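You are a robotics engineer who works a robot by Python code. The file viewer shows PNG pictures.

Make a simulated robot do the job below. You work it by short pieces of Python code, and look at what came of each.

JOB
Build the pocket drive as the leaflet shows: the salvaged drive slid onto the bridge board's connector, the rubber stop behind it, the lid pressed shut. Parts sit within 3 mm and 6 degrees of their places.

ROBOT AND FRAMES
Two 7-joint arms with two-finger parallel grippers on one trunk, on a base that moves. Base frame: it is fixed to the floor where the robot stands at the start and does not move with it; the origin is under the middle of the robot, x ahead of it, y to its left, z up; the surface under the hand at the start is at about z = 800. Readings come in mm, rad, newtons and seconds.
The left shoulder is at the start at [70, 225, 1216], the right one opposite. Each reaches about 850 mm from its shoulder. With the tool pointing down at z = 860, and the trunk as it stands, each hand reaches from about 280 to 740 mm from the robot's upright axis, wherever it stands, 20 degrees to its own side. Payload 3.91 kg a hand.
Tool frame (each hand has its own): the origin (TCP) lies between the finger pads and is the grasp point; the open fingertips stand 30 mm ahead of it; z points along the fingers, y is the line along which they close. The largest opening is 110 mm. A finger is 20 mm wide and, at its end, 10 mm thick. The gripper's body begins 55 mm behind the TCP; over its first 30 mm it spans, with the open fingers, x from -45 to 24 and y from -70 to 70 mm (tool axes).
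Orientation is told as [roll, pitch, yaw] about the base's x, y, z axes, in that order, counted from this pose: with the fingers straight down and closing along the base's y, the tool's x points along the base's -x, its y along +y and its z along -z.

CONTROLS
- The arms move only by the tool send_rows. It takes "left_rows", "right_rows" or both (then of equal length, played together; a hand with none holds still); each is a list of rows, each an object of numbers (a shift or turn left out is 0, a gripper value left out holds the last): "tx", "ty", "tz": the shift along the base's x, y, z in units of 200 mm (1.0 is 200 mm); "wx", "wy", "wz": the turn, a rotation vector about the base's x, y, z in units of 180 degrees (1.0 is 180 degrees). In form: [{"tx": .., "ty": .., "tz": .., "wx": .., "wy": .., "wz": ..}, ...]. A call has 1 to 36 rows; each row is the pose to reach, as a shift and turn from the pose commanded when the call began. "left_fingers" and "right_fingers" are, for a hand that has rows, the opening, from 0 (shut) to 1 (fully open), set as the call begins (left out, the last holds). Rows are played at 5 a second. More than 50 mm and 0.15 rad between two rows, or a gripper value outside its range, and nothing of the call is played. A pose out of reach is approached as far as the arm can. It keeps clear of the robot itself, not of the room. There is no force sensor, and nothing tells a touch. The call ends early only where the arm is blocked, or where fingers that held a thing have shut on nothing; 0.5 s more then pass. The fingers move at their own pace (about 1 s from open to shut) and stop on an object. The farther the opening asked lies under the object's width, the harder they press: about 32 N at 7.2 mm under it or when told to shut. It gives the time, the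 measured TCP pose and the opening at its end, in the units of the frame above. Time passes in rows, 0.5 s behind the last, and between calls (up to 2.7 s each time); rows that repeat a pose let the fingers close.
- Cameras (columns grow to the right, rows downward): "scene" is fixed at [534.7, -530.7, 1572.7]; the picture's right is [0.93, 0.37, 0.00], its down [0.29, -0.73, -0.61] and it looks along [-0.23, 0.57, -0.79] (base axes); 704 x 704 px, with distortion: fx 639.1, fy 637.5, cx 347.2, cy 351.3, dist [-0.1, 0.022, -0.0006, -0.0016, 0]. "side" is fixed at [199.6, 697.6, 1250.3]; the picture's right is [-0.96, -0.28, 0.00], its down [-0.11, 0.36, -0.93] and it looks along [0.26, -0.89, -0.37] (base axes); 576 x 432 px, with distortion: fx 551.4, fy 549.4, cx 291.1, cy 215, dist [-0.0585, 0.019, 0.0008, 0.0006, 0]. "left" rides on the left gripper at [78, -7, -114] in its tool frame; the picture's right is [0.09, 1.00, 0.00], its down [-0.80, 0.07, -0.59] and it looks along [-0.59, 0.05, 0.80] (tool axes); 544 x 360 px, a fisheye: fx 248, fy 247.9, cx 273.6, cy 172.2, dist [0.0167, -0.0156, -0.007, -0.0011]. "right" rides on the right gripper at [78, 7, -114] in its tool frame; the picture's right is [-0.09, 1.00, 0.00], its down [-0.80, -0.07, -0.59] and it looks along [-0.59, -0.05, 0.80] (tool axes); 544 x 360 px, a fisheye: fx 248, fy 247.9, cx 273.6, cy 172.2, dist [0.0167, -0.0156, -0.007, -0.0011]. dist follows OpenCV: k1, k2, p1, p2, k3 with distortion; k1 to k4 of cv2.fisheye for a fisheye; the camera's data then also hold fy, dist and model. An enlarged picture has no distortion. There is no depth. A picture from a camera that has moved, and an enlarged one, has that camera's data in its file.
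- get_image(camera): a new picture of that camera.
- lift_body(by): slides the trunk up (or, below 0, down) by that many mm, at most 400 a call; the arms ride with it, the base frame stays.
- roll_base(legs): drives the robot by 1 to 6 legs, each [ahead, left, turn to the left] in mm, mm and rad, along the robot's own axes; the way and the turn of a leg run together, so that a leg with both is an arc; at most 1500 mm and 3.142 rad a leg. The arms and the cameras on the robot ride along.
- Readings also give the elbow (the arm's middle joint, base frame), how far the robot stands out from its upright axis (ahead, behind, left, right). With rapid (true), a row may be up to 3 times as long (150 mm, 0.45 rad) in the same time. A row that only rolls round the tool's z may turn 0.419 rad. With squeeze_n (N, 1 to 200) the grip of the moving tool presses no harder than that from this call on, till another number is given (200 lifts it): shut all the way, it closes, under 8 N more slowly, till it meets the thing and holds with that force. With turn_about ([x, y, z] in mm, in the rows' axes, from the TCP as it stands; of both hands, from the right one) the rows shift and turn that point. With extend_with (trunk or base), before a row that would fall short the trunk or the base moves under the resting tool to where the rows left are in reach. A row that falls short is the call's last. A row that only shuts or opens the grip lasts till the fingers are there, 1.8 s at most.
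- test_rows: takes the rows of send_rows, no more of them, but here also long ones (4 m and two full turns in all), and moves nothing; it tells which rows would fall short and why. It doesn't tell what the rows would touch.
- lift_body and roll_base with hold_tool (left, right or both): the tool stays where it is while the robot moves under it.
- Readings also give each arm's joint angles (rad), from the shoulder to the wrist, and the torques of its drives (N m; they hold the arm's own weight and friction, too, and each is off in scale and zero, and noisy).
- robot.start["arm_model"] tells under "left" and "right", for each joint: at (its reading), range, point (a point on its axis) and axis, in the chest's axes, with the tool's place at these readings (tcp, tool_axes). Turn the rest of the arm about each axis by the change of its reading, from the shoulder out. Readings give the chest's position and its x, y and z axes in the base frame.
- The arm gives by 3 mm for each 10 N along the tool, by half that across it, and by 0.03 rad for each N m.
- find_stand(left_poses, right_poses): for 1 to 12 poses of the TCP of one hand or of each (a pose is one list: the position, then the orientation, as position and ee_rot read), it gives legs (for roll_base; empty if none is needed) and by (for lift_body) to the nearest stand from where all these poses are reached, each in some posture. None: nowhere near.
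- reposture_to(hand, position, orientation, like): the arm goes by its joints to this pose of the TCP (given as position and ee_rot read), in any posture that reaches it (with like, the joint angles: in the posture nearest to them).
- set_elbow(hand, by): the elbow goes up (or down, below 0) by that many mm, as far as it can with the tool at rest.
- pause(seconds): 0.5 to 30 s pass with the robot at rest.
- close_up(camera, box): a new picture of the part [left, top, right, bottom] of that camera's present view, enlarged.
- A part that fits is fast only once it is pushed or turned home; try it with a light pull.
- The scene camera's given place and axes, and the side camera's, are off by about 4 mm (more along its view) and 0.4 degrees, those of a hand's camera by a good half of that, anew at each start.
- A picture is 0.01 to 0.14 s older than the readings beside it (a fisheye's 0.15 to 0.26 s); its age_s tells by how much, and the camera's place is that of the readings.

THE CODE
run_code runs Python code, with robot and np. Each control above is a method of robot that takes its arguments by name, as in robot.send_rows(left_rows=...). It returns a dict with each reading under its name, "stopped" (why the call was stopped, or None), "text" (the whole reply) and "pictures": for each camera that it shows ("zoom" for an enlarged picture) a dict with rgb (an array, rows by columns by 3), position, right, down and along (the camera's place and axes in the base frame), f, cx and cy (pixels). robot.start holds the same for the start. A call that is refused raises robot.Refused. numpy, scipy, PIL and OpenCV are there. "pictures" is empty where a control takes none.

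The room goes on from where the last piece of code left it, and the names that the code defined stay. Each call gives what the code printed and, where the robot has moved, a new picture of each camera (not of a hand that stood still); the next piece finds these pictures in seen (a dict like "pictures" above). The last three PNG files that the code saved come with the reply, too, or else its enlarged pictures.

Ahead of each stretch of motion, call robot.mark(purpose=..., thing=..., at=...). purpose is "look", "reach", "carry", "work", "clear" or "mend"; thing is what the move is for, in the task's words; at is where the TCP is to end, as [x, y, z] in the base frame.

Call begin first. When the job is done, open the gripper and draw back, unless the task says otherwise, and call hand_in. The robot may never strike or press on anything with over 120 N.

Request:
begin()

```text
The code runs in /workdir/runs/start0.
t: 0.0
left_position: [539.5, 234.4, 1137.3]
left_ee_rot: [0.002, 0.0, -0.001]
left_gripper_width: 109.9
left_joint angles: [2.36, 0.524, -2.241, 1.443, -1.463, 0.679, 2.299]
left_joint torques: [16.0, -2.68, 8.65, -5.51, 0.21, 0.01, 0.16]
left_elbow: [267.5, 361.1, 1400.3]
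right_position: [409.8, -171.6, 1116.5]
right_ee_rot: [0.0, 0.002, -0.001]
right_gripper_width: 110.3
right_joint angles: [2.398, 0.726, -1.976, 2.044, -1.463, 0.606, 2.796]
right_joint torques: [11.81, -1.73, 6.01, -4.1, 0.01, -0.08, 0.02]
right_elbow: [236.8, -410.2, 1386.0]
trunk travel left (down, up): [-711.0, 229.0]
robot x, y, heading: [0.4, 0.8, -0.003]
stands out: [592.0, 265.0, 443.0, 484.0]
chest position: [5.3, 0.8, 1215.3]
chest axes: [[1.0, 0.0, -0.0041], [0.0, 1.0, 0.0], [0.0041, 0.0, 1.0]]
at 0 s; pictures: scene, right, left, side
```

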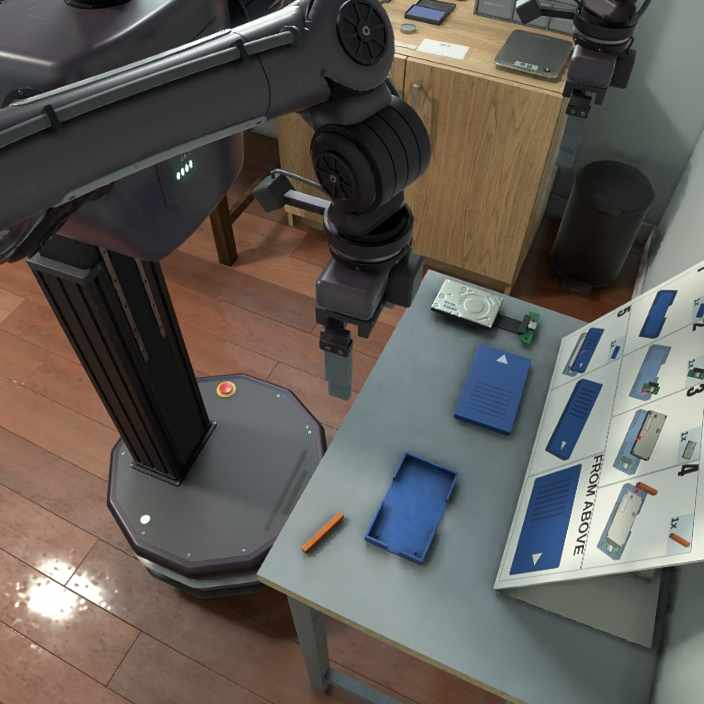

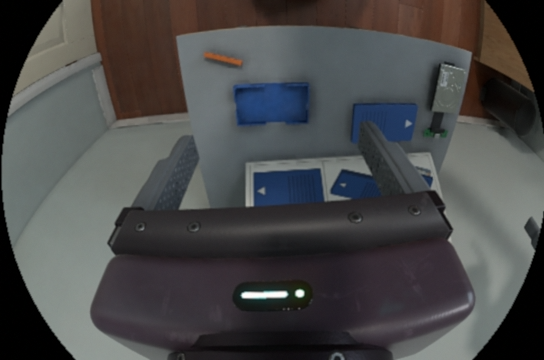

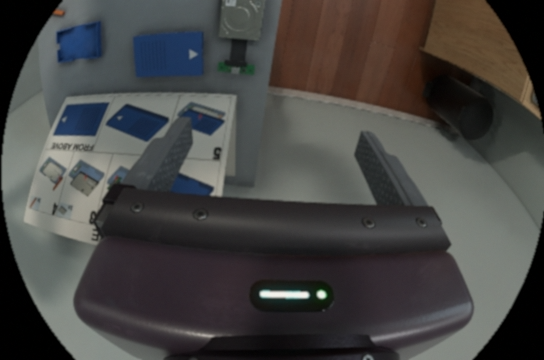

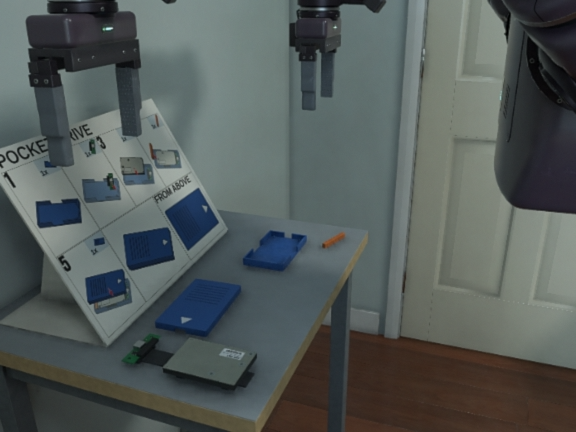

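```python
from PIL import Image
import cv2
def save(p,name): Image.fromarray(p['rgb']).save(name)
print(robot.start.keys())
print({k:(v if k!='rgb' else v.shape) for k,v in robot.start['pictures']['scene'].items()})
r=robot.close_up(camera='side',box=[0,90,240,350]); p=r['pictures']['zoom']; save(p,'a.png')
print({k:(v if k!='rgb' else v.shape) for k,v in p.items()})
r=robot.close_up(camera='scene',box=[484,260,704,590]); save(r['pictures']['zoom'],'b.png')
r=robot.close_up(camera='scene',box=[280,420,480,590]); save(r['pictures']['zoom'],'c.png')
print(r['text'])
```

```text
dict_keys(['stopped', 'text', 't', 'left_position', 'left_ee_rot', 'left_gripper_width', 'left_joint angles', 'left_joint torques', 'left_elbow', 'right_position', 'right_ee_rot', 'right_gripper_width', 'right_joint angles', 'right_joint torques', 'right_elbow', 'trunk travel left (down, up)', 'robot x, y, heading', 'stands out', 'chest position', 'chest axes', 'pictures', 'arm_model'])
{'position': array([ 534.7, -530.7, 1572.7]), 'right': array([0.9286, 0.3711, 0.    ]), 'down': array([ 0.2932, -0.7337, -0.6129]), 'along': array([-0.2274,  0.5692, -0.7901]), 'f': 639.1, 'cx': 347.2, 'cy': 351.3, 'fy': 637.5, 'dist': array([-0.1   ,  0.022 , -0.0006, -0.0016,  0.    ]), 'model': 'radial', 'age_s': 0.102, 'rgb': (704, 704, 3)}
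{'position': array([ 199.6,  697.6, 1250.3]), 'right': array([-0.9587, -0.2845,  0.    ]), 'down': array([-0.1065,  0.3588, -0.9273]), 'along': array([ 0.2638, -0.889 , -0.3742]), 'f': 902.6, 'cx': 491.2, 'cy': 209.4, 'age_s': 0.063, 'rgb': (435, 576, 3)}
3.46 times; it has an f, cx and cy of its own
at 0 s; pictures: a.png, b.png, c.png
```

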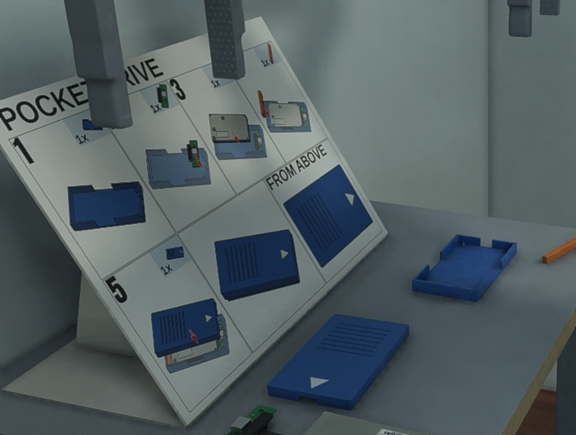

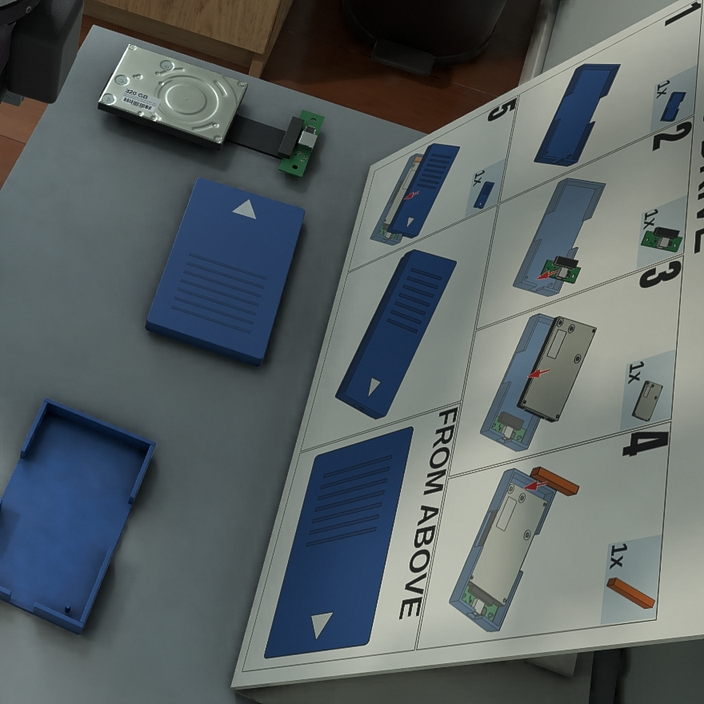

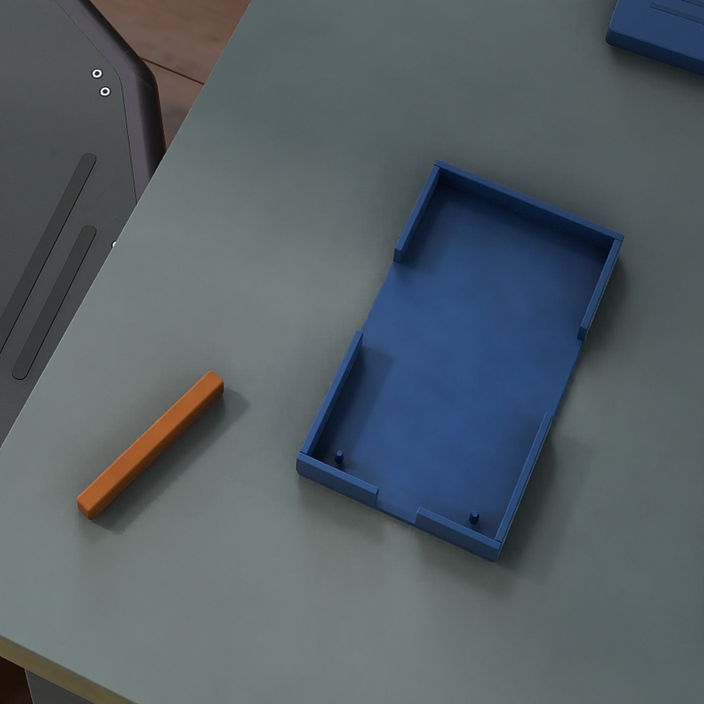

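```python
Z={}
def zoom(cam,box,name):
    r=robot.close_up(camera=cam,box=box); p=r['pictures']['zoom']; save(p,name+'.png'); Z[name]=p; return p
zoom('scene',[590,330,704,444],'l23')
zoom('scene',[580,400,704,570],'l34')
zoom('scene',[425,255,545,375],'s_drive')
```

```text
at 0 s; pictures: l23.png, l34.png, s_drive.png
```

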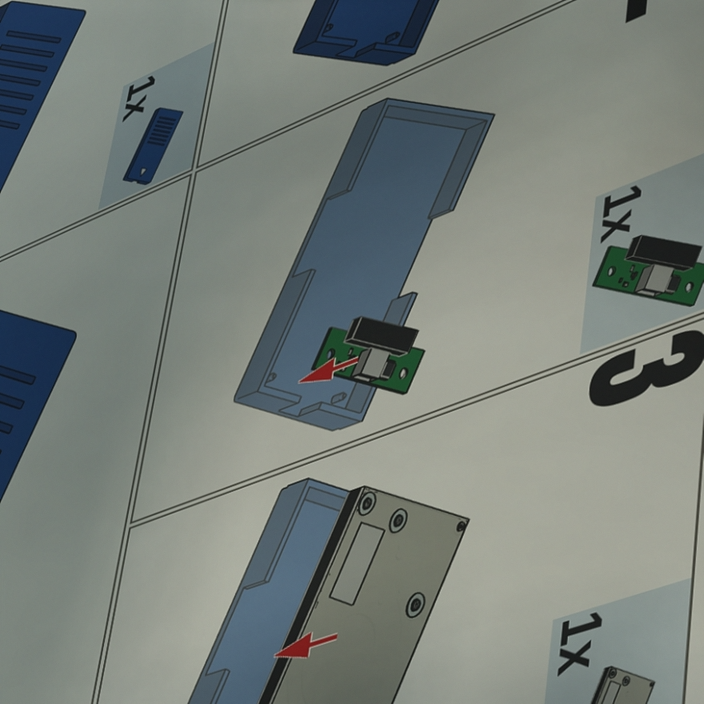

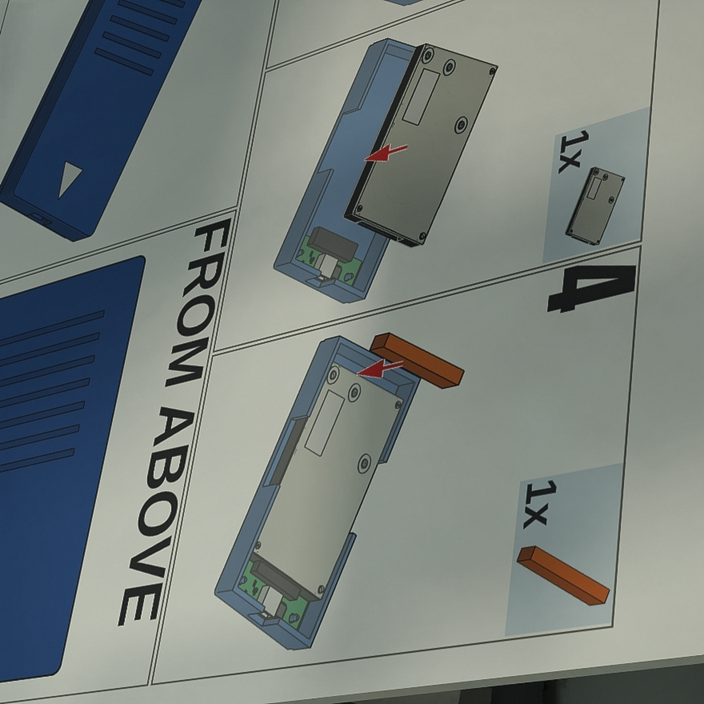

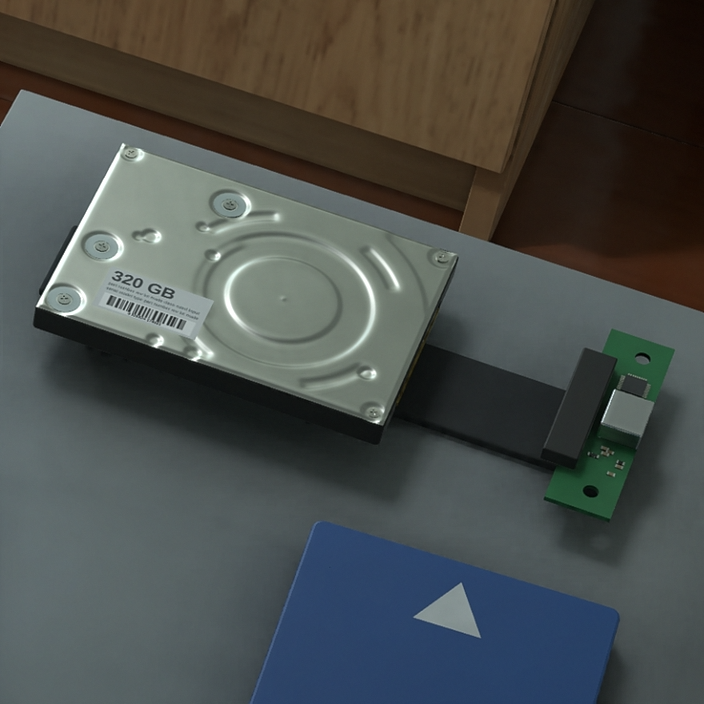

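```python
zoom('side',[70,130,190,220],'sl23')
zoom('side',[110,310,270,410],'d_drive')
zoom('side',[230,210,360,290],'d_tray')
```

```text
at 0 s; pictures: sl23.png, d_drive.png, d_tray.png
```

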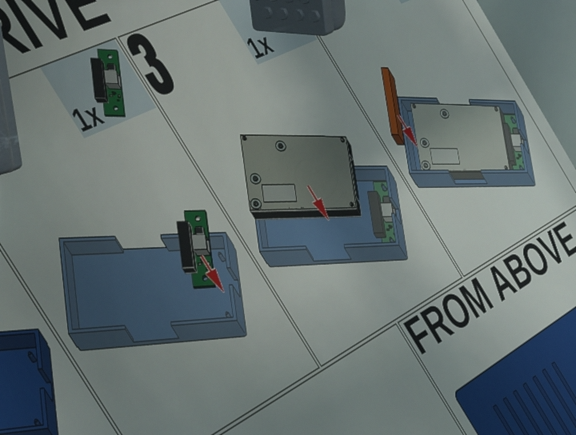

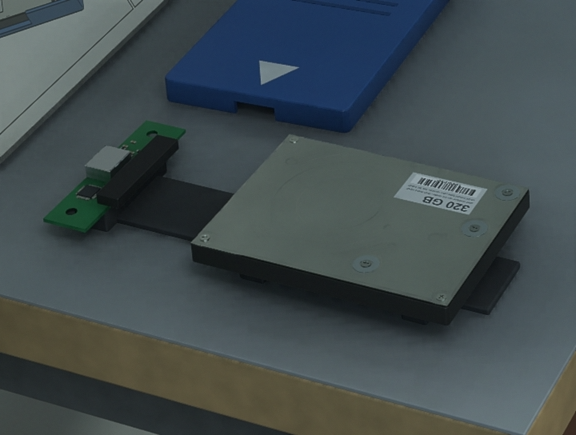

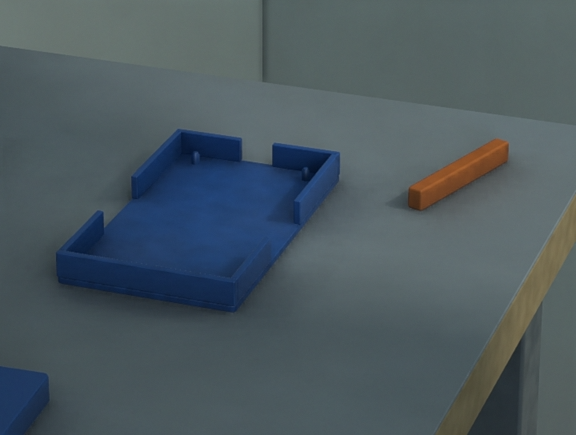

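```python
def ray(p,uv):
    uv=np.array(uv,float).reshape(-1,2)
    fy=p.get('fy',p['f'])
    K=np.array([[p['f'],0,p['cx']],[0,fy,p['cy']],[0,0,1.]])
    if 'dist' in p and p['dist'] is not None:
        if 'fish' in str(p.get('model')):
            n=cv2.fisheye.undistortPoints(uv.reshape(-1,1,2),K,np.array(p['dist'],float)[:4]).reshape(-1,2)
        else:
            n=cv2.undistortPoints(uv.reshape(-1,1,2),K,np.array(p['dist'],float)).reshape(-1,2)
    else:
        n=(uv-[p['cx'],p['cy']])/[p['f'],fy]
    d=n[:,:1]*p['right']+n[:,1:]*p['down']+p['along']
    return d/np.linalg.norm(d,axis=1,keepdims=True)
def onz(p,uv,z):
    d=ray(p,uv); o=np.array(p['position'])
    return (o+d*((z-o[2])/d[:,2:3])).squeeze()
def proj(p,X):
    X=np.array(X,float).reshape(-1,3)-p['position']
    c=np.stack([X@p['right'],X@p['down'],X@p['along']],1)
    fy=p.get('fy',p['f'])
    K=np.array([[p['f'],0,p['cx']],[0,fy,p['cy']],[0,0,1.]])
    if 'dist' in p and p['dist'] is not None:
        if 'fish' in str(p.get('model')):
            return cv2.fisheye.projectPoints(c.reshape(-1,1,3),np.zeros(3),np.zeros(3),K,np.array(p['dist'],float)[:4])[0].reshape(-1,2)
        return cv2.projectPoints(c,np.zeros(3),np.zeros(3),K,np.array(p['dist'],float))[0].reshape(-1,2)
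    return c[:,:2]/c[:,2:]*[p['f'],fy]+[p['cx'],p['cy']]
def tri(*obs):
    A=np.zeros((3,3));b=np.zeros(3);L=[]
    for p,uv in obs:
        d=ray(p,uv)[0];M=np.eye(3)-np.outer(d,d);A+=M;b+=M@p['position'];L.append((M,p['position']))
    X=np.linalg.solve(A,b)
    return X,[np.linalg.norm(M@(X-o)) for M,o in L]
np.set_printoptions(precision=2,suppress=True,linewidth=150)
zoom('scene',[355,447,472,564],'s_tray')
zoom('scene',[435,330,552,447],'s_lid')
zoom('scene',[490,285,570,365],'s_board')
for k in Z: print(k,Z[k]['f'],Z[k]['cx'],Z[k]['cy'])
print(robot.start['arm_model'])
```

```text
l23 3649.5 -1409.6 139.1
l34 2499.3 -788.9 -194.2
s_drive 3675.4 -448.7 563.7
sl23 2596.6 1052.9 409.1
d_drive 1956.5 651.0 -303.3
d_tray 2438.7 270.5 61.9
s_tray 3733.6 -41.9 -562.2
s_lid 3757.9 -517.9 128.9
s_board 5453.1 -1226.0 579.9
{'left': {'at': [2.35916, 0.52342, -2.24135, 1.44374, -1.46189, 0.67841, 2.29773], 'range': [[-1.15192, 2.96706], [-0.40143, 2.56563], [-2.56563, 2.56563], [0.03491, 2.51327], [-1.46608, 1.46608], [-2.00713, 2.00713], [-3.00197, 3.00197]], 'point': [[65.0, 155.0, 0.5], [65.0, 225.0, 0.5], [119.7, 270.0, 56.0], [261.8, 361.3, 182.3], [496.8, 199.2, 172.7], [528.6, 234.4, 114.6], [529.1, 234.4, 59.6]], 'axis': [[0.0, -1.0, 0.0], [-0.7121, 0.0, 0.7021], [-0.6081, -0.4998, -0.6168], [0.3398, 0.5383, -0.7712], [-0.5123, -0.5818, -0.6318], [-0.7471, 0.6646, -0.0062], [-0.0082, 0.0001, 1.0]], 'slides': [False, False, False, False, False, False, False], 'tcp': [530.2, 234.4, -75.4], 'tool_axes': [[-1.0, 0.0, -0.0082], [0.0, 1.0, -0.0001], [0.0082, -0.0001, -1.0]]}, 'right': {'at': [2.39738, 0.72676, -1.97606, 2.04413, -1.46206, 0.60633, 2.79619], 'range': [[-1.15192, 2.96706], [-0.40143, 2.56563], [-2.56563, 2.56563], [0.03491, 2.51327], [-1.46608, 1.46608], [-2.00713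, 2.00713], [-3.00197, 3.00197]], 'point': [[65.0, -155.0, 0.5], [65.0, -225.0, 0.5], [110.4, -284.8, 50.1], [230.3, -410.6, 169.7], [358.5, -155.6, 156.4], [399.1, -170.2, 95.1], [399.5, -170.2, 40.1]], 'axis': [[0.0, -1.0, 0.0], [0.7383, 0.0, -0.6744], [0.5041, -0.6644, 0.5518], [-0.5018, 0.2947, 0.8132], [0.7691, -0.2783, 0.5754], [0.339, 0.9408, 0.0018], [0.007, -0.0006, -1.0]], 'slides': [False, False, False, False, False, False, False], 'tcp': [400.5, -170.3, -94.9], 'tool_axes': [[-1.0, 0.0005, -0.007], [0.0006, 1.0, -0.0006], [0.007, -0.0006, -1.0]]}}
at 0 s; pictures: s_tray.png, s_lid.png, s_board.png
```

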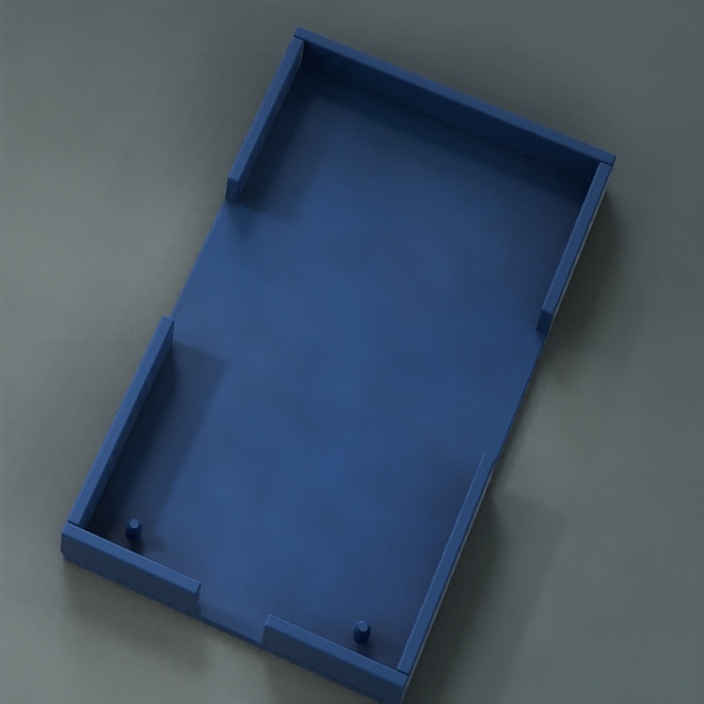

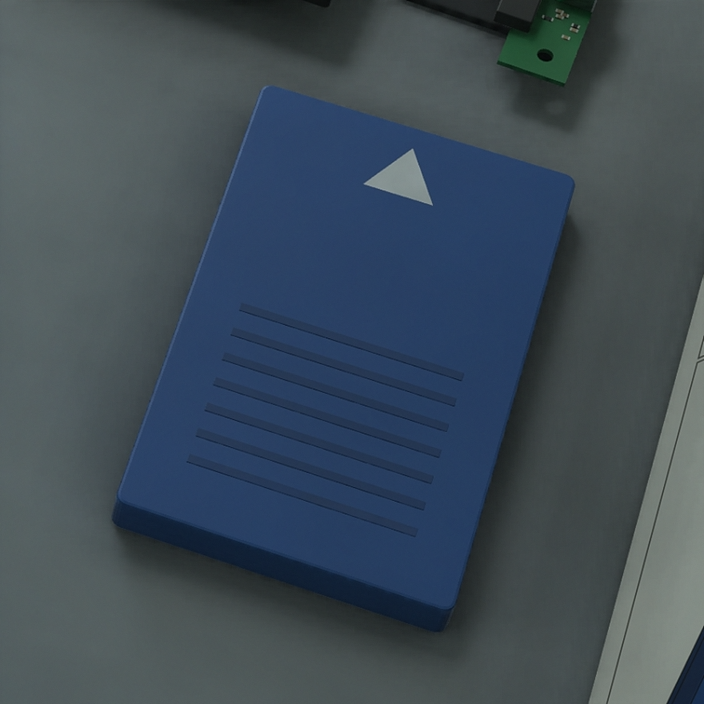

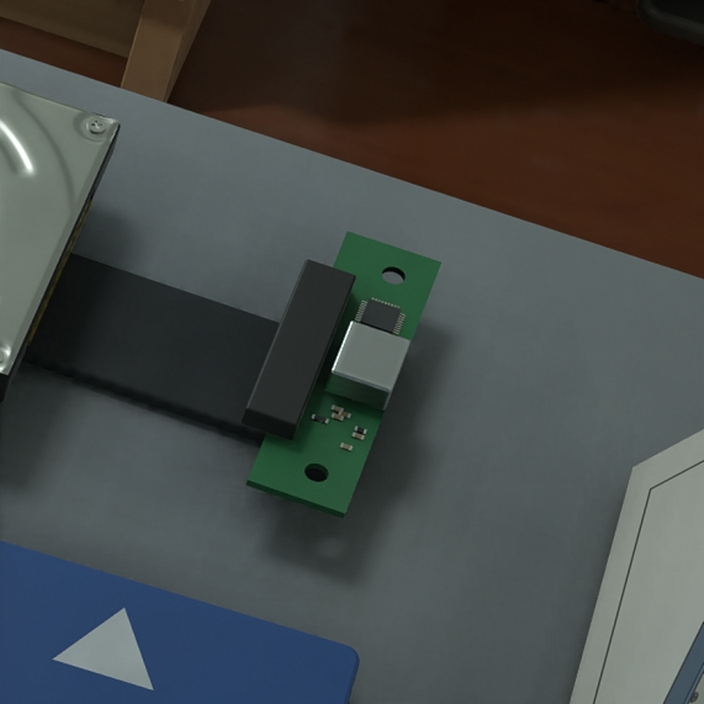

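```python
zoom('side',[228,215,324,287],'d_tray2')
zoom('side',[150,270,246,342],'d_lid')
zoom('side',[105,322,185,382],'d_board')
```

```text
at 0 s; pictures: d_tray2.png, d_lid.png, d_board.png
```

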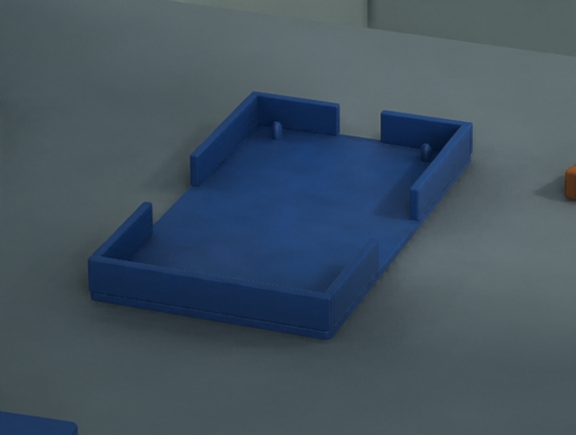

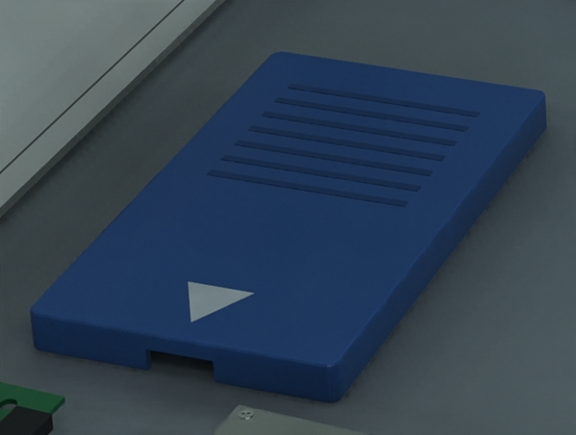

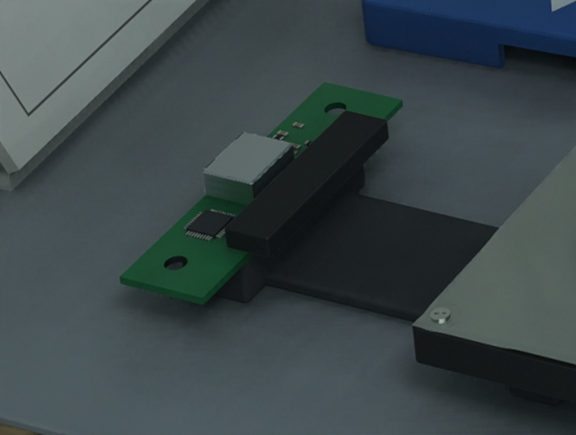

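```python
pts={
 'tray_-x+y':[('s_tray',(297,28)),('d_tray2',(331,295))],
 'tray_+x+y':[('s_tray',(616,156)),('d_tray2',(88,259))],
 'tray_-x-y':[('s_tray',(62,530)),('d_tray2',(472,122))],
 'tray_+x-y':[('s_tray',(405,684)),('d_tray2',(253,92))],
 'pin-x':[('s_tray',(134,523)),('d_tray2',(426,145))],
 'pin+x':[('s_tray',(363,625)),('d_tray2',(277,123))],
 'arrow_tip':[('s_lid',(413,149)),('d_lid',(191,322))],
 'arrow-x':[('s_lid',(363,184)),('d_lid',(255,293))],
 'arrow+x':[('s_lid',(433,206)),('d_lid',(188,281))],
 'lid-x+y':[('s_lid',(265,84)),('d_lid',(338,367))],
 'lid+x+y':[('s_lid',(577,178)),('d_lid',(29,312))],
 'lid-x-y':[('s_lid',(116,499)),('d_lid',(546,91))],
 'lid+x-y':[('s_lid',(453,611)),('d_lid',(275,51))],
 'hole+y':[('s_board',(393,274.5)),('d_board',(176,262.5))],
 'hole-y':[('s_board',(316.5,472)),('d_board',(335,108))],
 'pcb-x+y':[('s_board',(348,232)),('d_board',(204,298))],
 'pcb+x+y':[('s_board',(441,262)),('d_board',(121,278))],
 'pcb-x-y':[('s_board',(247,481)),('d_board',(403,100))],
 'pcb+x-y':[('s_board',(345,513)),('d_board',(325,83))],
 'con-x+y':[('s_board',(308,260)),('d_board',(268,240))],
 'con+x+y':[('s_board',(355,275)),('d_board',(227,230))],
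 'con-x-y':[('s_board',(245,409)),('d_board',(388,120))],
 'con+x-y':[('s_board',(295,425)),('d_board',(347,111))],
 'usb-x+y':[('s_board',(353,321)),('d_board',(251,183))],
 'usb+x+y':[('s_board',(410,339)),('d_board',(204,171))],
 'usb-x-y':[('s_board',(332,370)),('d_board',(294,144))],
 'usb+x-y':[('s_board',(390,390)),('d_board',(246,132))],
 'drv-x+y':[('s_drive',(122,143)),('d_drive',(449,307))],
 'drv+x+y':[('s_drive',(459,254)),('d_drive',(191,242))],
 'drv-x-y':[('s_drive',(34,307)),('d_drive',(528,190))],
 'drv+x-y':[('s_drive',(382,427)),('d_drive',(289,134))],
 'scr1':[('s_drive',(230,204)),('d_drive',(366,263))],
 'scr2':[('s_drive',(102,245)),('d_drive',(474,228))],
 'scr3':[('s_drive',(65,298)),('d_drive',(507,191))],
 'scr4':[('s_drive',(131,153)),('d_drive',(441,297))],
 'scr5':[('s_drive',(442,258)),('d_drive',(205,238))],
 'scr6':[('s_drive',(373,413)),('d_drive',(294,141))],
}
for k,v in pts.items():
    X,e=tri(*[(Z[n],uv) for n,uv in v]); print(k,X,np.array(e))
zoom('scene',[290,495,370,575],'s_stop')
zoom('side',[305,218,365,263],'d_stop')
zoom('right',[190,40,330,140],'r_tray')
```

```text
tray_-x+y [ 453.43 -114.6   815.46] [1.4 1.4]
tray_+x+y [ 529.77 -118.11  814.42] [1.3 1.3]
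tray_-x-y [ 445.97 -245.08  815.14] [1.81 1.81]
tray_+x-y [ 522.13 -249.12  814.42] [1.52 1.52]
pin-x [ 458.8  -235.82  809.34] [1.76 1.76]
pin+x [ 510.31 -238.64  809.23] [1.63 1.63]
arrow_tip [539.41  99.85 812.  ] [0.76 0.76]
arrow-x [530.25  84.06 812.08] [0.78 0.78]
arrow+x [548.31  83.85 812.06] [0.81 0.81]
lid-x+y [498.52 106.57 811.58] [0.25 0.25]
lid+x+y [579.78 106.35 811.48] [0.3 0.3]
lid-x-y [498.43 -29.66 811.93] [1.28 1.28]
lid+x-y [579.54 -29.91 811.46] [0.98 0.98]
hole+y [567.23 194.39 812.44] [0.52 0.52]
hole-y [564.12 142.81 812.35] [0.68 0.68]
pcb-x+y [557.18 201.77 812.2 ] [0.31 0.31]
pcb+x+y [574.72 200.9  812.16] [0.36 0.36]
pcb-x-y [553.   136.34 812.11] [0.68 0.68]
pcb+x-y [570.69 135.51 812.09] [0.54 0.54]
con-x+y [551.69 188.25 816.35] [0.35 0.35]
con+x+y [560.45 187.79 816.39] [0.33 0.33]
con-x-y [548.92 148.76 816.55] [0.65 0.65]
con+x-y [558.01 148.36 816.55] [0.59 0.59]
usb-x+y [562.51 175.47 817.75] [0.52 0.52]
usb+x+y [572.89 174.84 817.9 ] [0.41 0.41]
usb-x-y [561.29 162.36 817.82] [0.42 0.42]
usb+x-y [571.99 161.56 817.85] [0.44 0.44]
drv-x+y [412.96 212.61 820.  ] [0.38 0.38]
drv+x+y [511.83 206.29 819.85] [0.38 0.38]
drv-x-y [408.95 144.25 819.49] [1.25 1.25]
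drv+x-y [507.68 137.55 819.64] [0.97 0.97]
scr1 [448.09 200.37 820.71] [0.59 0.59]
scr2 [419.45 172.04 820.78] [0.8 0.8]
scr3 [415.7  149.03 821.03] [0.8 0.8]
scr4 [416.82 209.31 820.59] [0.67 0.67]
scr5 [507.96 203.05 819.97] [0.56 0.56]
scr6 [504.04 141.24 819.72] [0.73 0.73]
at 0 s; pictures: s_stop.png, d_stop.png, r_tray.png
```

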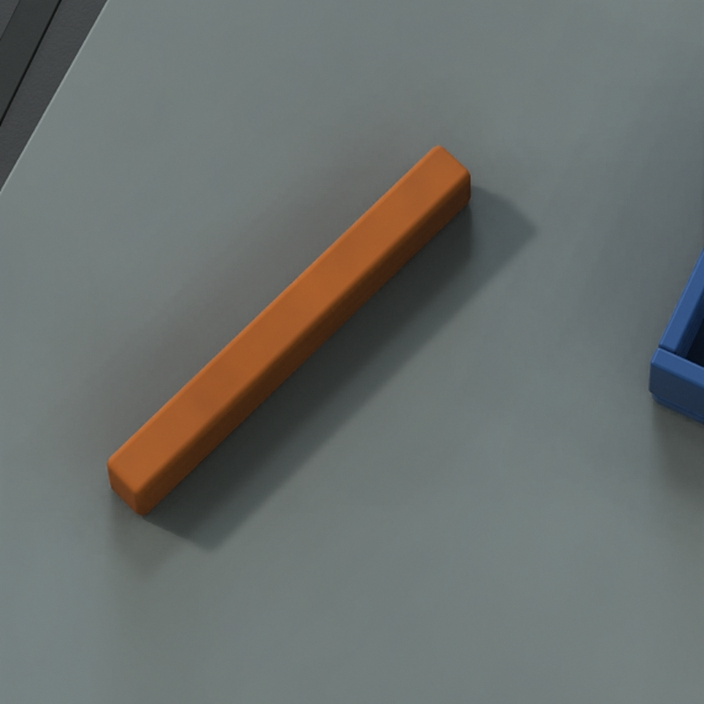

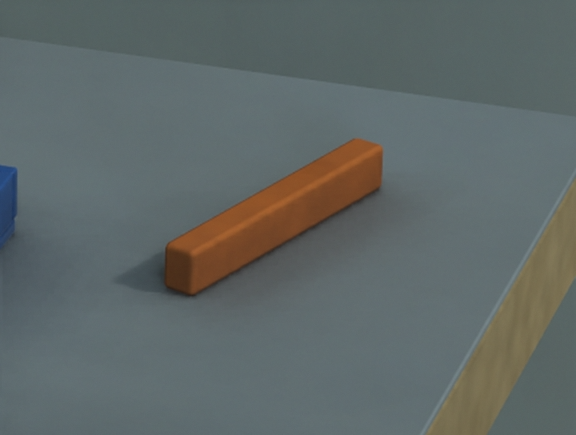

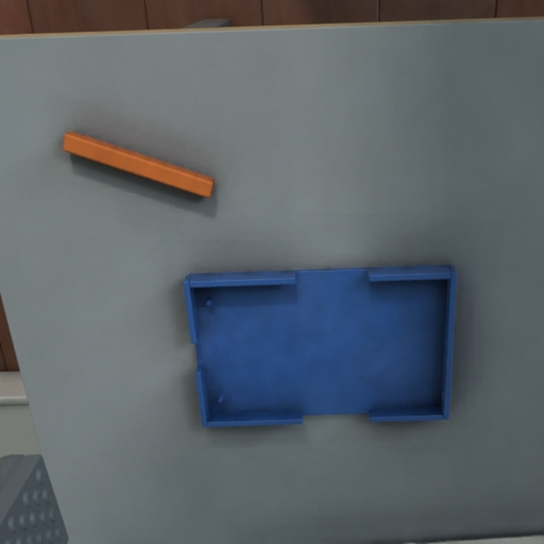

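```python
zoom('right',[225,65,320,140],'r_tray2')
zoom('left',[190,0,285,85],'l_drive')
zoom('left',[125,15,215,95],'l_lid')
for k in ['r_tray2','l_drive','l_lid']: print({a:b for a,b in Z[k].items() if a!='rgb'})
print({a:b for a,b in robot.start['pictures']['right'].items() if a!='rgb'})
```

```text
{'position': array([ 332.3, -163.5, 1229.5]), 'right': array([0.09, 1.  , 0.  ]), 'down': array([ 0.8 , -0.07,  0.59]), 'along': array([ 0.59, -0.05, -0.8 ]), 'f': 1317.8, 'cx': 278.2, 'cy': 665.4, 'age_s': 0.207}
{'position': array([ 462.6,  228.3, 1249.1]), 'right': array([-0.09,  1.  , -0.  ]), 'down': array([0.8 , 0.07, 0.6 ]), 'along': array([ 0.59,  0.05, -0.8 ]), 'f': 1076.0, 'cx': 470.0, 'cy': 938.4, 'age_s': 0.217}
{'position': array([ 462.6,  228.3, 1249.1]), 'right': array([-0.09,  1.  , -0.  ]), 'down': array([0.8 , 0.07, 0.6 ]), 'along': array([ 0.59,  0.05, -0.8 ]), 'f': 955.5, 'cx': 781.0, 'cy': 841.7, 'age_s': 0.217}
{'position': array([ 332.3, -163.5, 1229.5]), 'right': array([0.09, 1.  , 0.  ]), 'down': array([ 0.8 , -0.07,  0.59]), 'along': array([ 0.59, -0.05, -0.8 ]), 'f': 248.0, 'cx': 273.6, 'cy': 172.2, 'fy': 247.9, 'dist': array([ 0.02, -0.02, -0.01, -0.  ]), 'model': 'fisheye', 'age_s': 0.207}
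at 0 s; pictures: r_tray2.png, l_drive.png, l_lid.png
```

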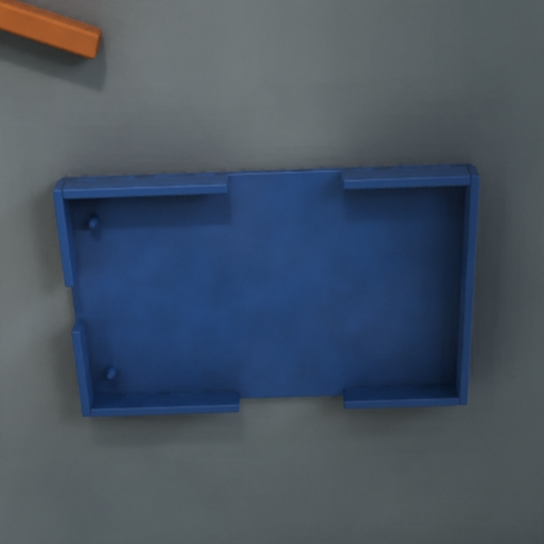

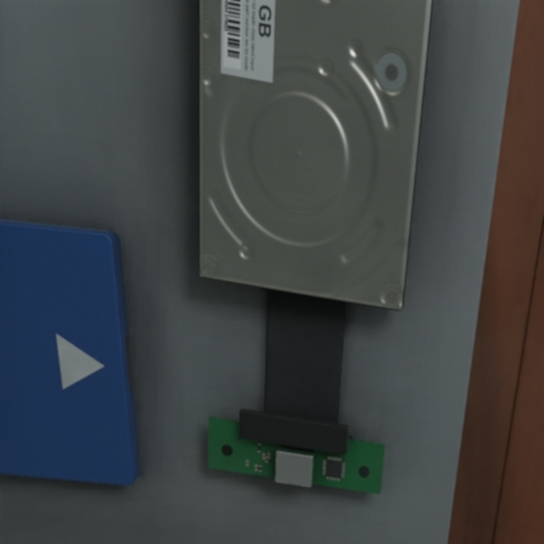

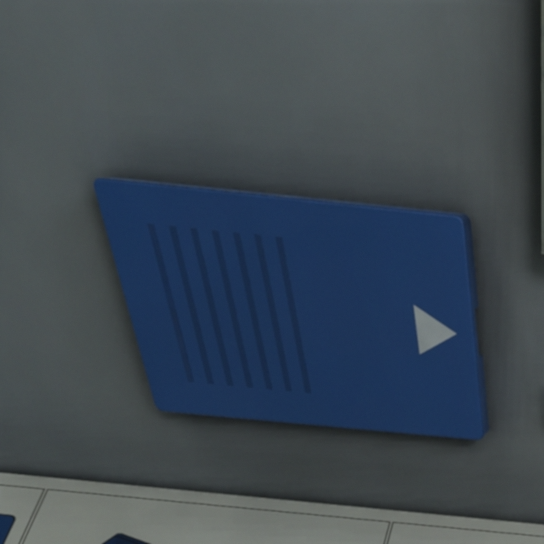

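```python
zoom('scene',[290,305,390,405],'s_rf')
zoom('side',[270,35,370,115],'d_rf')
zoom('side',[10,50,170,175],'d_lf')
```

```text
at 0 s; pictures: s_rf.png, d_rf.png, d_lf.png
```

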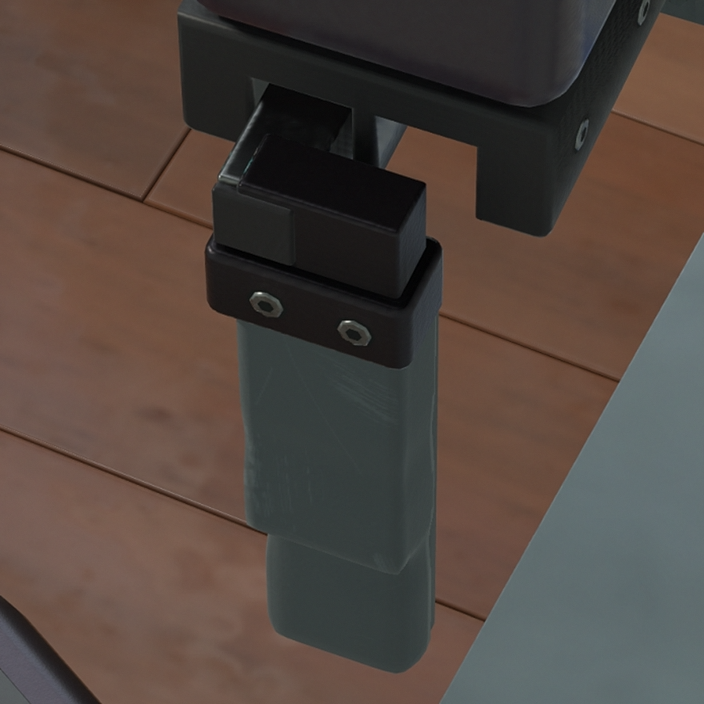

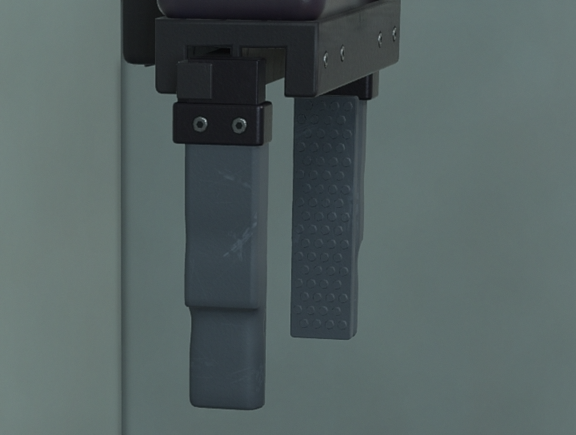

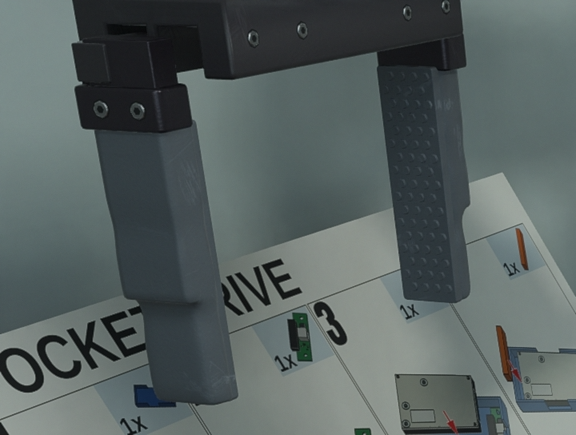

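```python
zoom('scene',[525,80,625,180],'s_lf')
zoom('right',[340,85,430,160],'r_lid')
zoom('right',[400,55,490,145],'r_drive')
```

```text
at 0 s; pictures: s_lf.png, r_lid.png, r_drive.png
```

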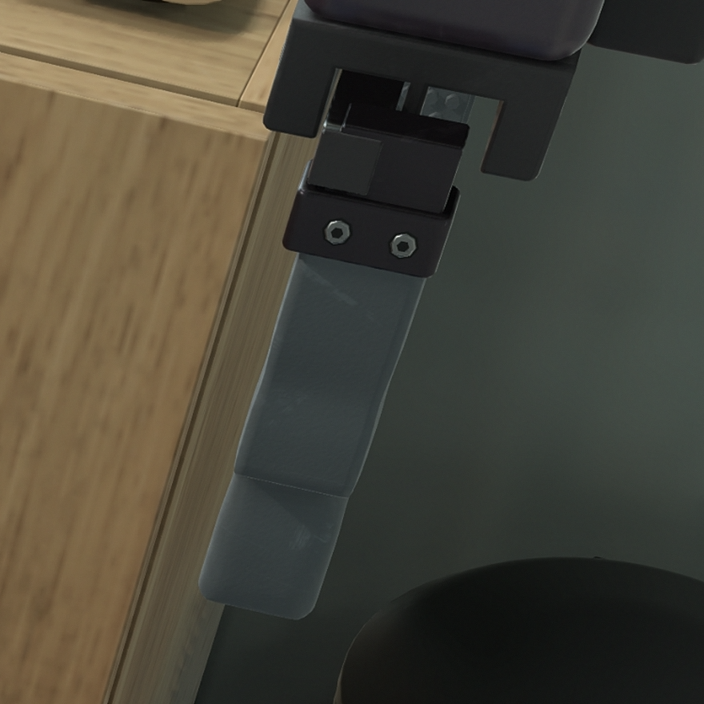

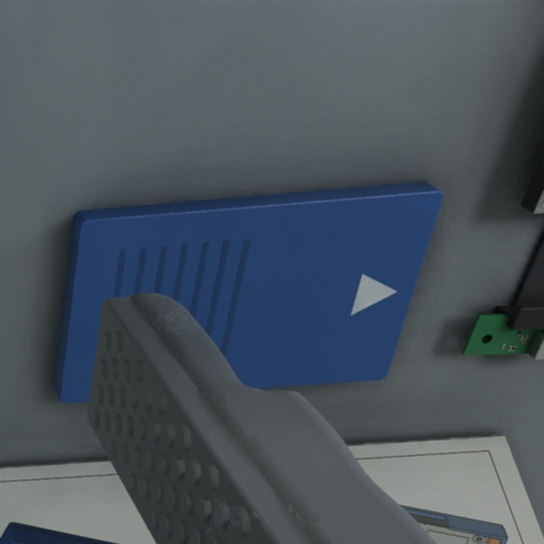

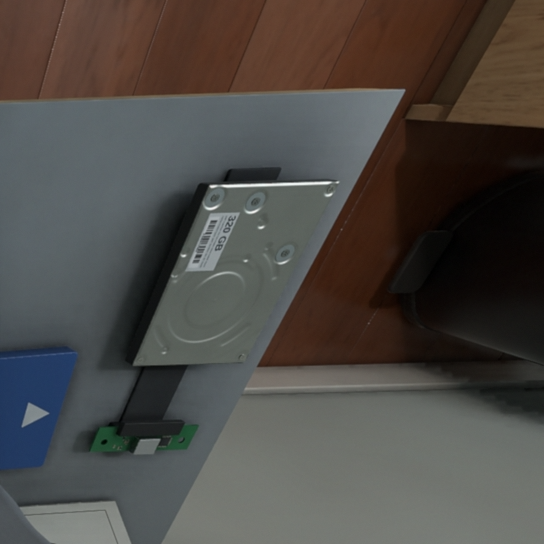

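```python
from scipy.spatial.transform import Rotation as Rot
from scipy.optimize import least_squares
R0=np.diag([-1.,1,-1])
def toolR(rpy): return Rot.from_euler('xyz',rpy).as_matrix()@R0
ST={0:robot.start}
META={}
for k in Z:
    META[k]=({'s':'scene','d':'side','r':'right','l':'left'}[k[0]],0)
def add(name,*obs): pts.setdefault(name,[]).extend(obs)
add('tray_-x+y',('r_tray2',(479,176)))
add('tray_+x+y',('r_tray2',(467,404)))
add('tray_-x-y',('r_tray2',(53,191)))
add('tray_+x-y',('r_tray2',(82,416)))
add('pin-x',('r_tray2',(93,224)))
add('pin+x',('r_tray2',(110,376)))
add('arrow_tip',('l_drive',(105,366)),('l_lid',(458,333.5)),('r_lid',(398,292)),('r_drive',(49.5,413.5)))
add('arrow-x',('l_drive',(56,333)),('l_lid',(413,304)),('r_lid',(363,274)),('r_drive',(28,402)))
add('arrow+x',('l_drive',(63,390)),('l_lid',(420,355)),('r_lid',(351,316)),('r_drive',(19.5,428)))
add('hole+y',('l_drive',(364,471.5)),('r_drive',(181,439.5)))
add('hole-y',('l_drive',(227,450.5)),('r_lid',(487,339)),('r_drive',(104,442)))
add('pcb-x+y',('l_drive',(384,444)))
add('pcb+x+y',('l_drive',(380.5,493.5)),('r_drive',(187,449)))
add('pcb-x-y',('l_drive',(209,418)))
add('pcb+x-y',('l_drive',(208.5,467.5)),('r_lid',(463,355)),('r_drive',(90,452)))
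add('drv+x+y',('l_drive',(403,309)),('r_drive',(246,362)))
add('drv+x-y',('l_drive',(200,276)),('r_drive',(133,366)))
add('drv-x+y',('r_drive',(339,180)))
add('drv-x-y',('r_drive',(209,184)))
add('scr1',('l_drive',(391.5,72.5)),('r_drive',(285,252.5)))
add('scr2',('r_drive',(256,202)))
add('scr3',('r_drive',(215,197.5)))
add('scr5',('l_drive',(393,298)))
add('scr6',('l_drive',(209,266)))
# points on the hands: (pic, uv, hand, kind, sx, sy)
fobs=[('d_rf',(291,336),'right','tip',-1,-1),('d_rf',(351,339.5),'right','tip',1,-1),
('d_lf',(402,298),'left','tip',-1,-1),('d_lf',(453,303),'left','tip',1,-1),
('s_rf',(265,304),'right','scr',1,-1),('s_rf',(353.5,333),'right','scr',-1,-1),
('s_lf',(337,232),'left','scr',1,-1),('s_lf',(403,245),'left','scr',-1,-1),
('d_rf',(200,124),'right','scr',-1,1),('d_rf',(239,125.5),'right','scr',1,1),
('d_lf',(100,108.5),'left','scr',-1,1),('d_lf',(137,110.5),'left','scr',1,1)]
CAMS=['scene','side','left','right']
CAL={c:np.zeros(6) for c in CAMS}
def corr(p,c):
    q=dict(p);M=np.stack([p['right'],p['down'],p['along']],1)
    q['position']=p['position']+M@c[:3]
    M=M@Rot.from_rotvec(c[3:]*1e-3).as_matrix()
    q['right'],q['down'],q['along']=M.T
    return q
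def movep(p,tcp,d):
    q=dict(p);R=Rot.from_rotvec(d[3:]*1e-3).as_matrix()
    q['position']=tcp+d[:3]+R@(p['position']-tcp)
    for k in ['right','down','along']: q[k]=R@p[k]
    return q
flat=[['tray_-x+y','tray_+x+y','tray_-x-y','tray_+x-y'],['pin-x','pin+x'],['hole+y','hole-y','pcb-x+y','pcb+x+y','pcb-x-y','pcb+x-y'],['drv-x+y','drv+x+y','drv-x-y','drv+x-y'],['lid-x+y','lid+x+y','lid-x-y','lid+x-y']]
def BA(verbose=True):
    global P3,DP,FG
    names=[k for k in pts if len(pts[k])>=2]
    hp=sorted({(META[n][0],META[n][1]) for k in names for n,_ in pts[k] if META[n][0] in('left','right')}|{(o[2],META[o[0]][1]) for o in fobs})
    X0=np.array([tri(*[(corr(Z[n],CAL[META[n][0]]),uv) for n,uv in pts[k]])[0] for k in names])
    x0=np.concatenate([np.concatenate([CAL[c] for c in CAMS]),np.zeros(6*len(hp)),[6,17,-40],X0.ravel()])
    bypic={}
    for i,k in enumerate(names):
        for n,uv in pts[k]: bypic.setdefault(n,[]).append((i,uv))
    def unpack(x):
        cal={c:x[6*i:6*i+6] for i,c in enumerate(CAMS)}
        dp={h:x[24+6*i:30+6*i] for i,h in enumerate(hp)}
        o=24+6*len(hp)
        return cal,dp,x[o:o+3],x[o+3:].reshape(-1,3)
    def cam(n,cal,dp):
        c,s=META[n];q=corr(Z[n],cal[c])
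        if (c,s) in dp: q=movep(q,np.array(ST[s][c+'_position']),dp[(c,s)])
        return q
    def res(x,lab=None):
        cal,dp,fg,X=unpack(x);r=[]
        for n,l in bypic.items():
            e=(proj(cam(n,cal,dp),X[[i for i,_ in l]])-np.array([uv for _,uv in l]))
            r.append(e.ravel()/1.0)
            if lab is not None: lab+= [(n,names[i],ee) for (i,_),ee in zip(l,e)]
        for n,uv,h,kind,sx,sy in fobs:
            s=META[n][1];w=ST[s][h+'_gripper_width']/2;d=dp[(h,s)]
            t=[sx*10,sy*w,30] if kind=='tip' else [sx*fg[0],sy*(w+fg[1]),fg[2]]
            W=np.array(ST[s][h+'_position'])+d[:3]+Rot.from_rotvec(d[3:]*1e-3).as_matrix()@toolR(ST[s][h+'_ee_rot'])@t
            e=proj(cam(n,cal,dp),W)[0]-uv
            r.append(e/(2.0 if kind=='tip' else 1.5))
            if lab is not None: lab.append((n,kind,e))
        for c in CAMS:
            r.append(cal[c]/(np.array([3,3,5,5,5,5]) if c in('scene','side') else np.array([1.7,1.7,2.5,3,3,3])))
        for h in hp: r.append(dp[h]/np.array([.3,.3,.3,1.2,1.2,1.2]))
        for g in flat:
            z=X[[names.index(k) for k in g if k in names],2]; r.append((z-z.mean())/0.3)
        return np.concatenate(r)
    s=least_squares(res,x0,loss='soft_l1',f_scale=2)
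    cal,DP,FG,X=unpack(s.x);CAL.update(cal);P3=dict(zip(names,X))
    cov=np.linalg.inv(s.jac.T@s.jac);sd=np.sqrt(np.diag(cov))[-X.size:].reshape(-1,3)
    lab=[];res(s.x,lab)
    if verbose:
        print('cost',s.cost,len(s.fun)-len(s.x),'FG',FG)
        for c in CAMS: print(c,CAL[c])
        for h in DP: print(h,DP[h])
        for k,d in zip(names,sd): print(k,P3[k],d)
        print([l for l in lab if np.linalg.norm(l[2])>2.5])
def C(n):
    c,s=META[n];q=corr(Z[n],CAL[c])
    if (c,s) in DP: q=movep(q,np.array(ST[s][c+'_position']),DP[(c,s)])
    return q
BA()
for h in ['left','right']:
    p=robot.start['pictures'][h];R=toolR(robot.start[h+'_ee_rot'])
    print(robot.start[h+'_position'],robot.start[h+'_ee_rot'],R.T@(p['position']-robot.start[h+'_position']),(R.T@p['along']).round(4).tolist())
```

```text
cost 42.22523779281163 162 FG [  5.54  16.01 -48.54]
scene [ 1.82  2.76 -4.44  0.56 -0.29 -5.91]
side [ 2.83 -0.29 -6.42 -1.35 -2.56  4.71]
left [-0.7   0.86 -0.03 -1.41 -0.7  -0.14]
right [-3.09  0.07 -1.43  3.06  0.65 -0.27]
('left', 0) [ 0.12 -0.08 -0.36  0.45 -0.24 -0.13]
('right', 0) [-0.12  0.1   0.35  0.22  0.4   0.3 ]
tray_-x+y [ 455.24 -115.14  812.81] [0.68 0.84 0.95]
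tray_+x+y [ 532.12 -118.76  812.5 ] [0.72 0.81 0.97]
tray_-x-y [ 448.08 -246.79  812.51] [0.71 0.99 0.96]
tray_+x-y [ 524.8  -250.81  812.42] [0.76 0.97 0.99]
pin-x [ 461.02 -237.32  806.75] [0.72 0.98 0.99]
pin+x [ 512.94 -240.13  806.91] [0.75 0.96 1.01]
arrow_tip [541.35 100.8  810.56] [0.72 0.68 1.  ]
arrow-x [532.15  84.6  810.59] [0.71 0.68 0.99]
arrow+x [550.51  84.5  810.61] [0.72 0.68 1.  ]
lid-x+y [500.14 107.27 809.9 ] [0.74 0.71 0.98]
lid+x+y [582.05 107.19 810.17] [0.77 0.69 1.01]
lid-x-y [500.42 -29.89 810.  ] [0.7  0.75 0.96]
lid+x-y [582.12 -29.99 810.04] [0.75 0.72 0.99]
hole+y [569.2  195.84 811.15] [0.75 0.68 1.04]
hole-y [566.19 143.85 811.03] [0.74 0.67 1.02]
pcb-x+y [559.03 203.25 810.96] [0.75 0.69 1.04]
pcb+x+y [576.73 202.44 811.  ] [0.76 0.68 1.05]
pcb-x-y [555.06 137.38 810.79] [0.73 0.67 1.01]
pcb+x-y [572.87 136.48 810.88] [0.74 0.67 1.02]
con-x+y [553.56 189.63 815.09] [0.74 0.68 1.03]
con+x+y [562.39 189.17 815.18] [0.75 0.68 1.03]
con-x-y [550.87 149.82 815.21] [0.73 0.67 1.  ]
con+x-y [560.02 149.44 815.28] [0.73 0.67 1.01]
usb-x+y [564.48 176.76 816.54] [0.74 0.68 1.02]
usb+x+y [574.95 176.14 816.76] [0.75 0.68 1.03]
usb-x-y [563.3  163.55 816.6 ] [0.74 0.67 1.01]
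usb+x-y [574.07 162.76 816.69] [0.74 0.67 1.02]
drv-x+y [413.78 213.79 817.86] [0.75 0.76 1.  ]
drv+x+y [513.18 208.11 818.13] [0.74 0.71 1.02]
drv-x-y [409.65 144.85 817.56] [0.74 0.75 0.98]
drv+x-y [509.22 138.53 817.99] [0.72 0.69 0.99]
scr1 [449.11 201.6  818.79] [0.72 0.71 1.02]
scr2 [420.36 173.   818.68] [0.73 0.75 0.99]
scr3 [416.55 149.86 818.85] [0.72 0.75 0.98]
scr4 [417.57 210.61 818.53] [0.75 0.77 1.02]
scr5 [509.6  204.54 818.43] [0.74 0.7  1.04]
scr6 [505.76 141.98 818.2 ] [0.72 0.7  1.  ]
[]
[539.5, 234.4, 1137.3] [0.002, 0.0, -0.001] [  76.89   -5.95 -111.81] [-0.5929, 0.0509, 0.8036]
[409.8, -171.6, 1116.5] [0.0, 0.002, -0.001] [  77.73    8.02 -112.84] [-0.5936, -0.0521, 0.8031]
at 0 s; pictures: none, as the robot has not moved
```

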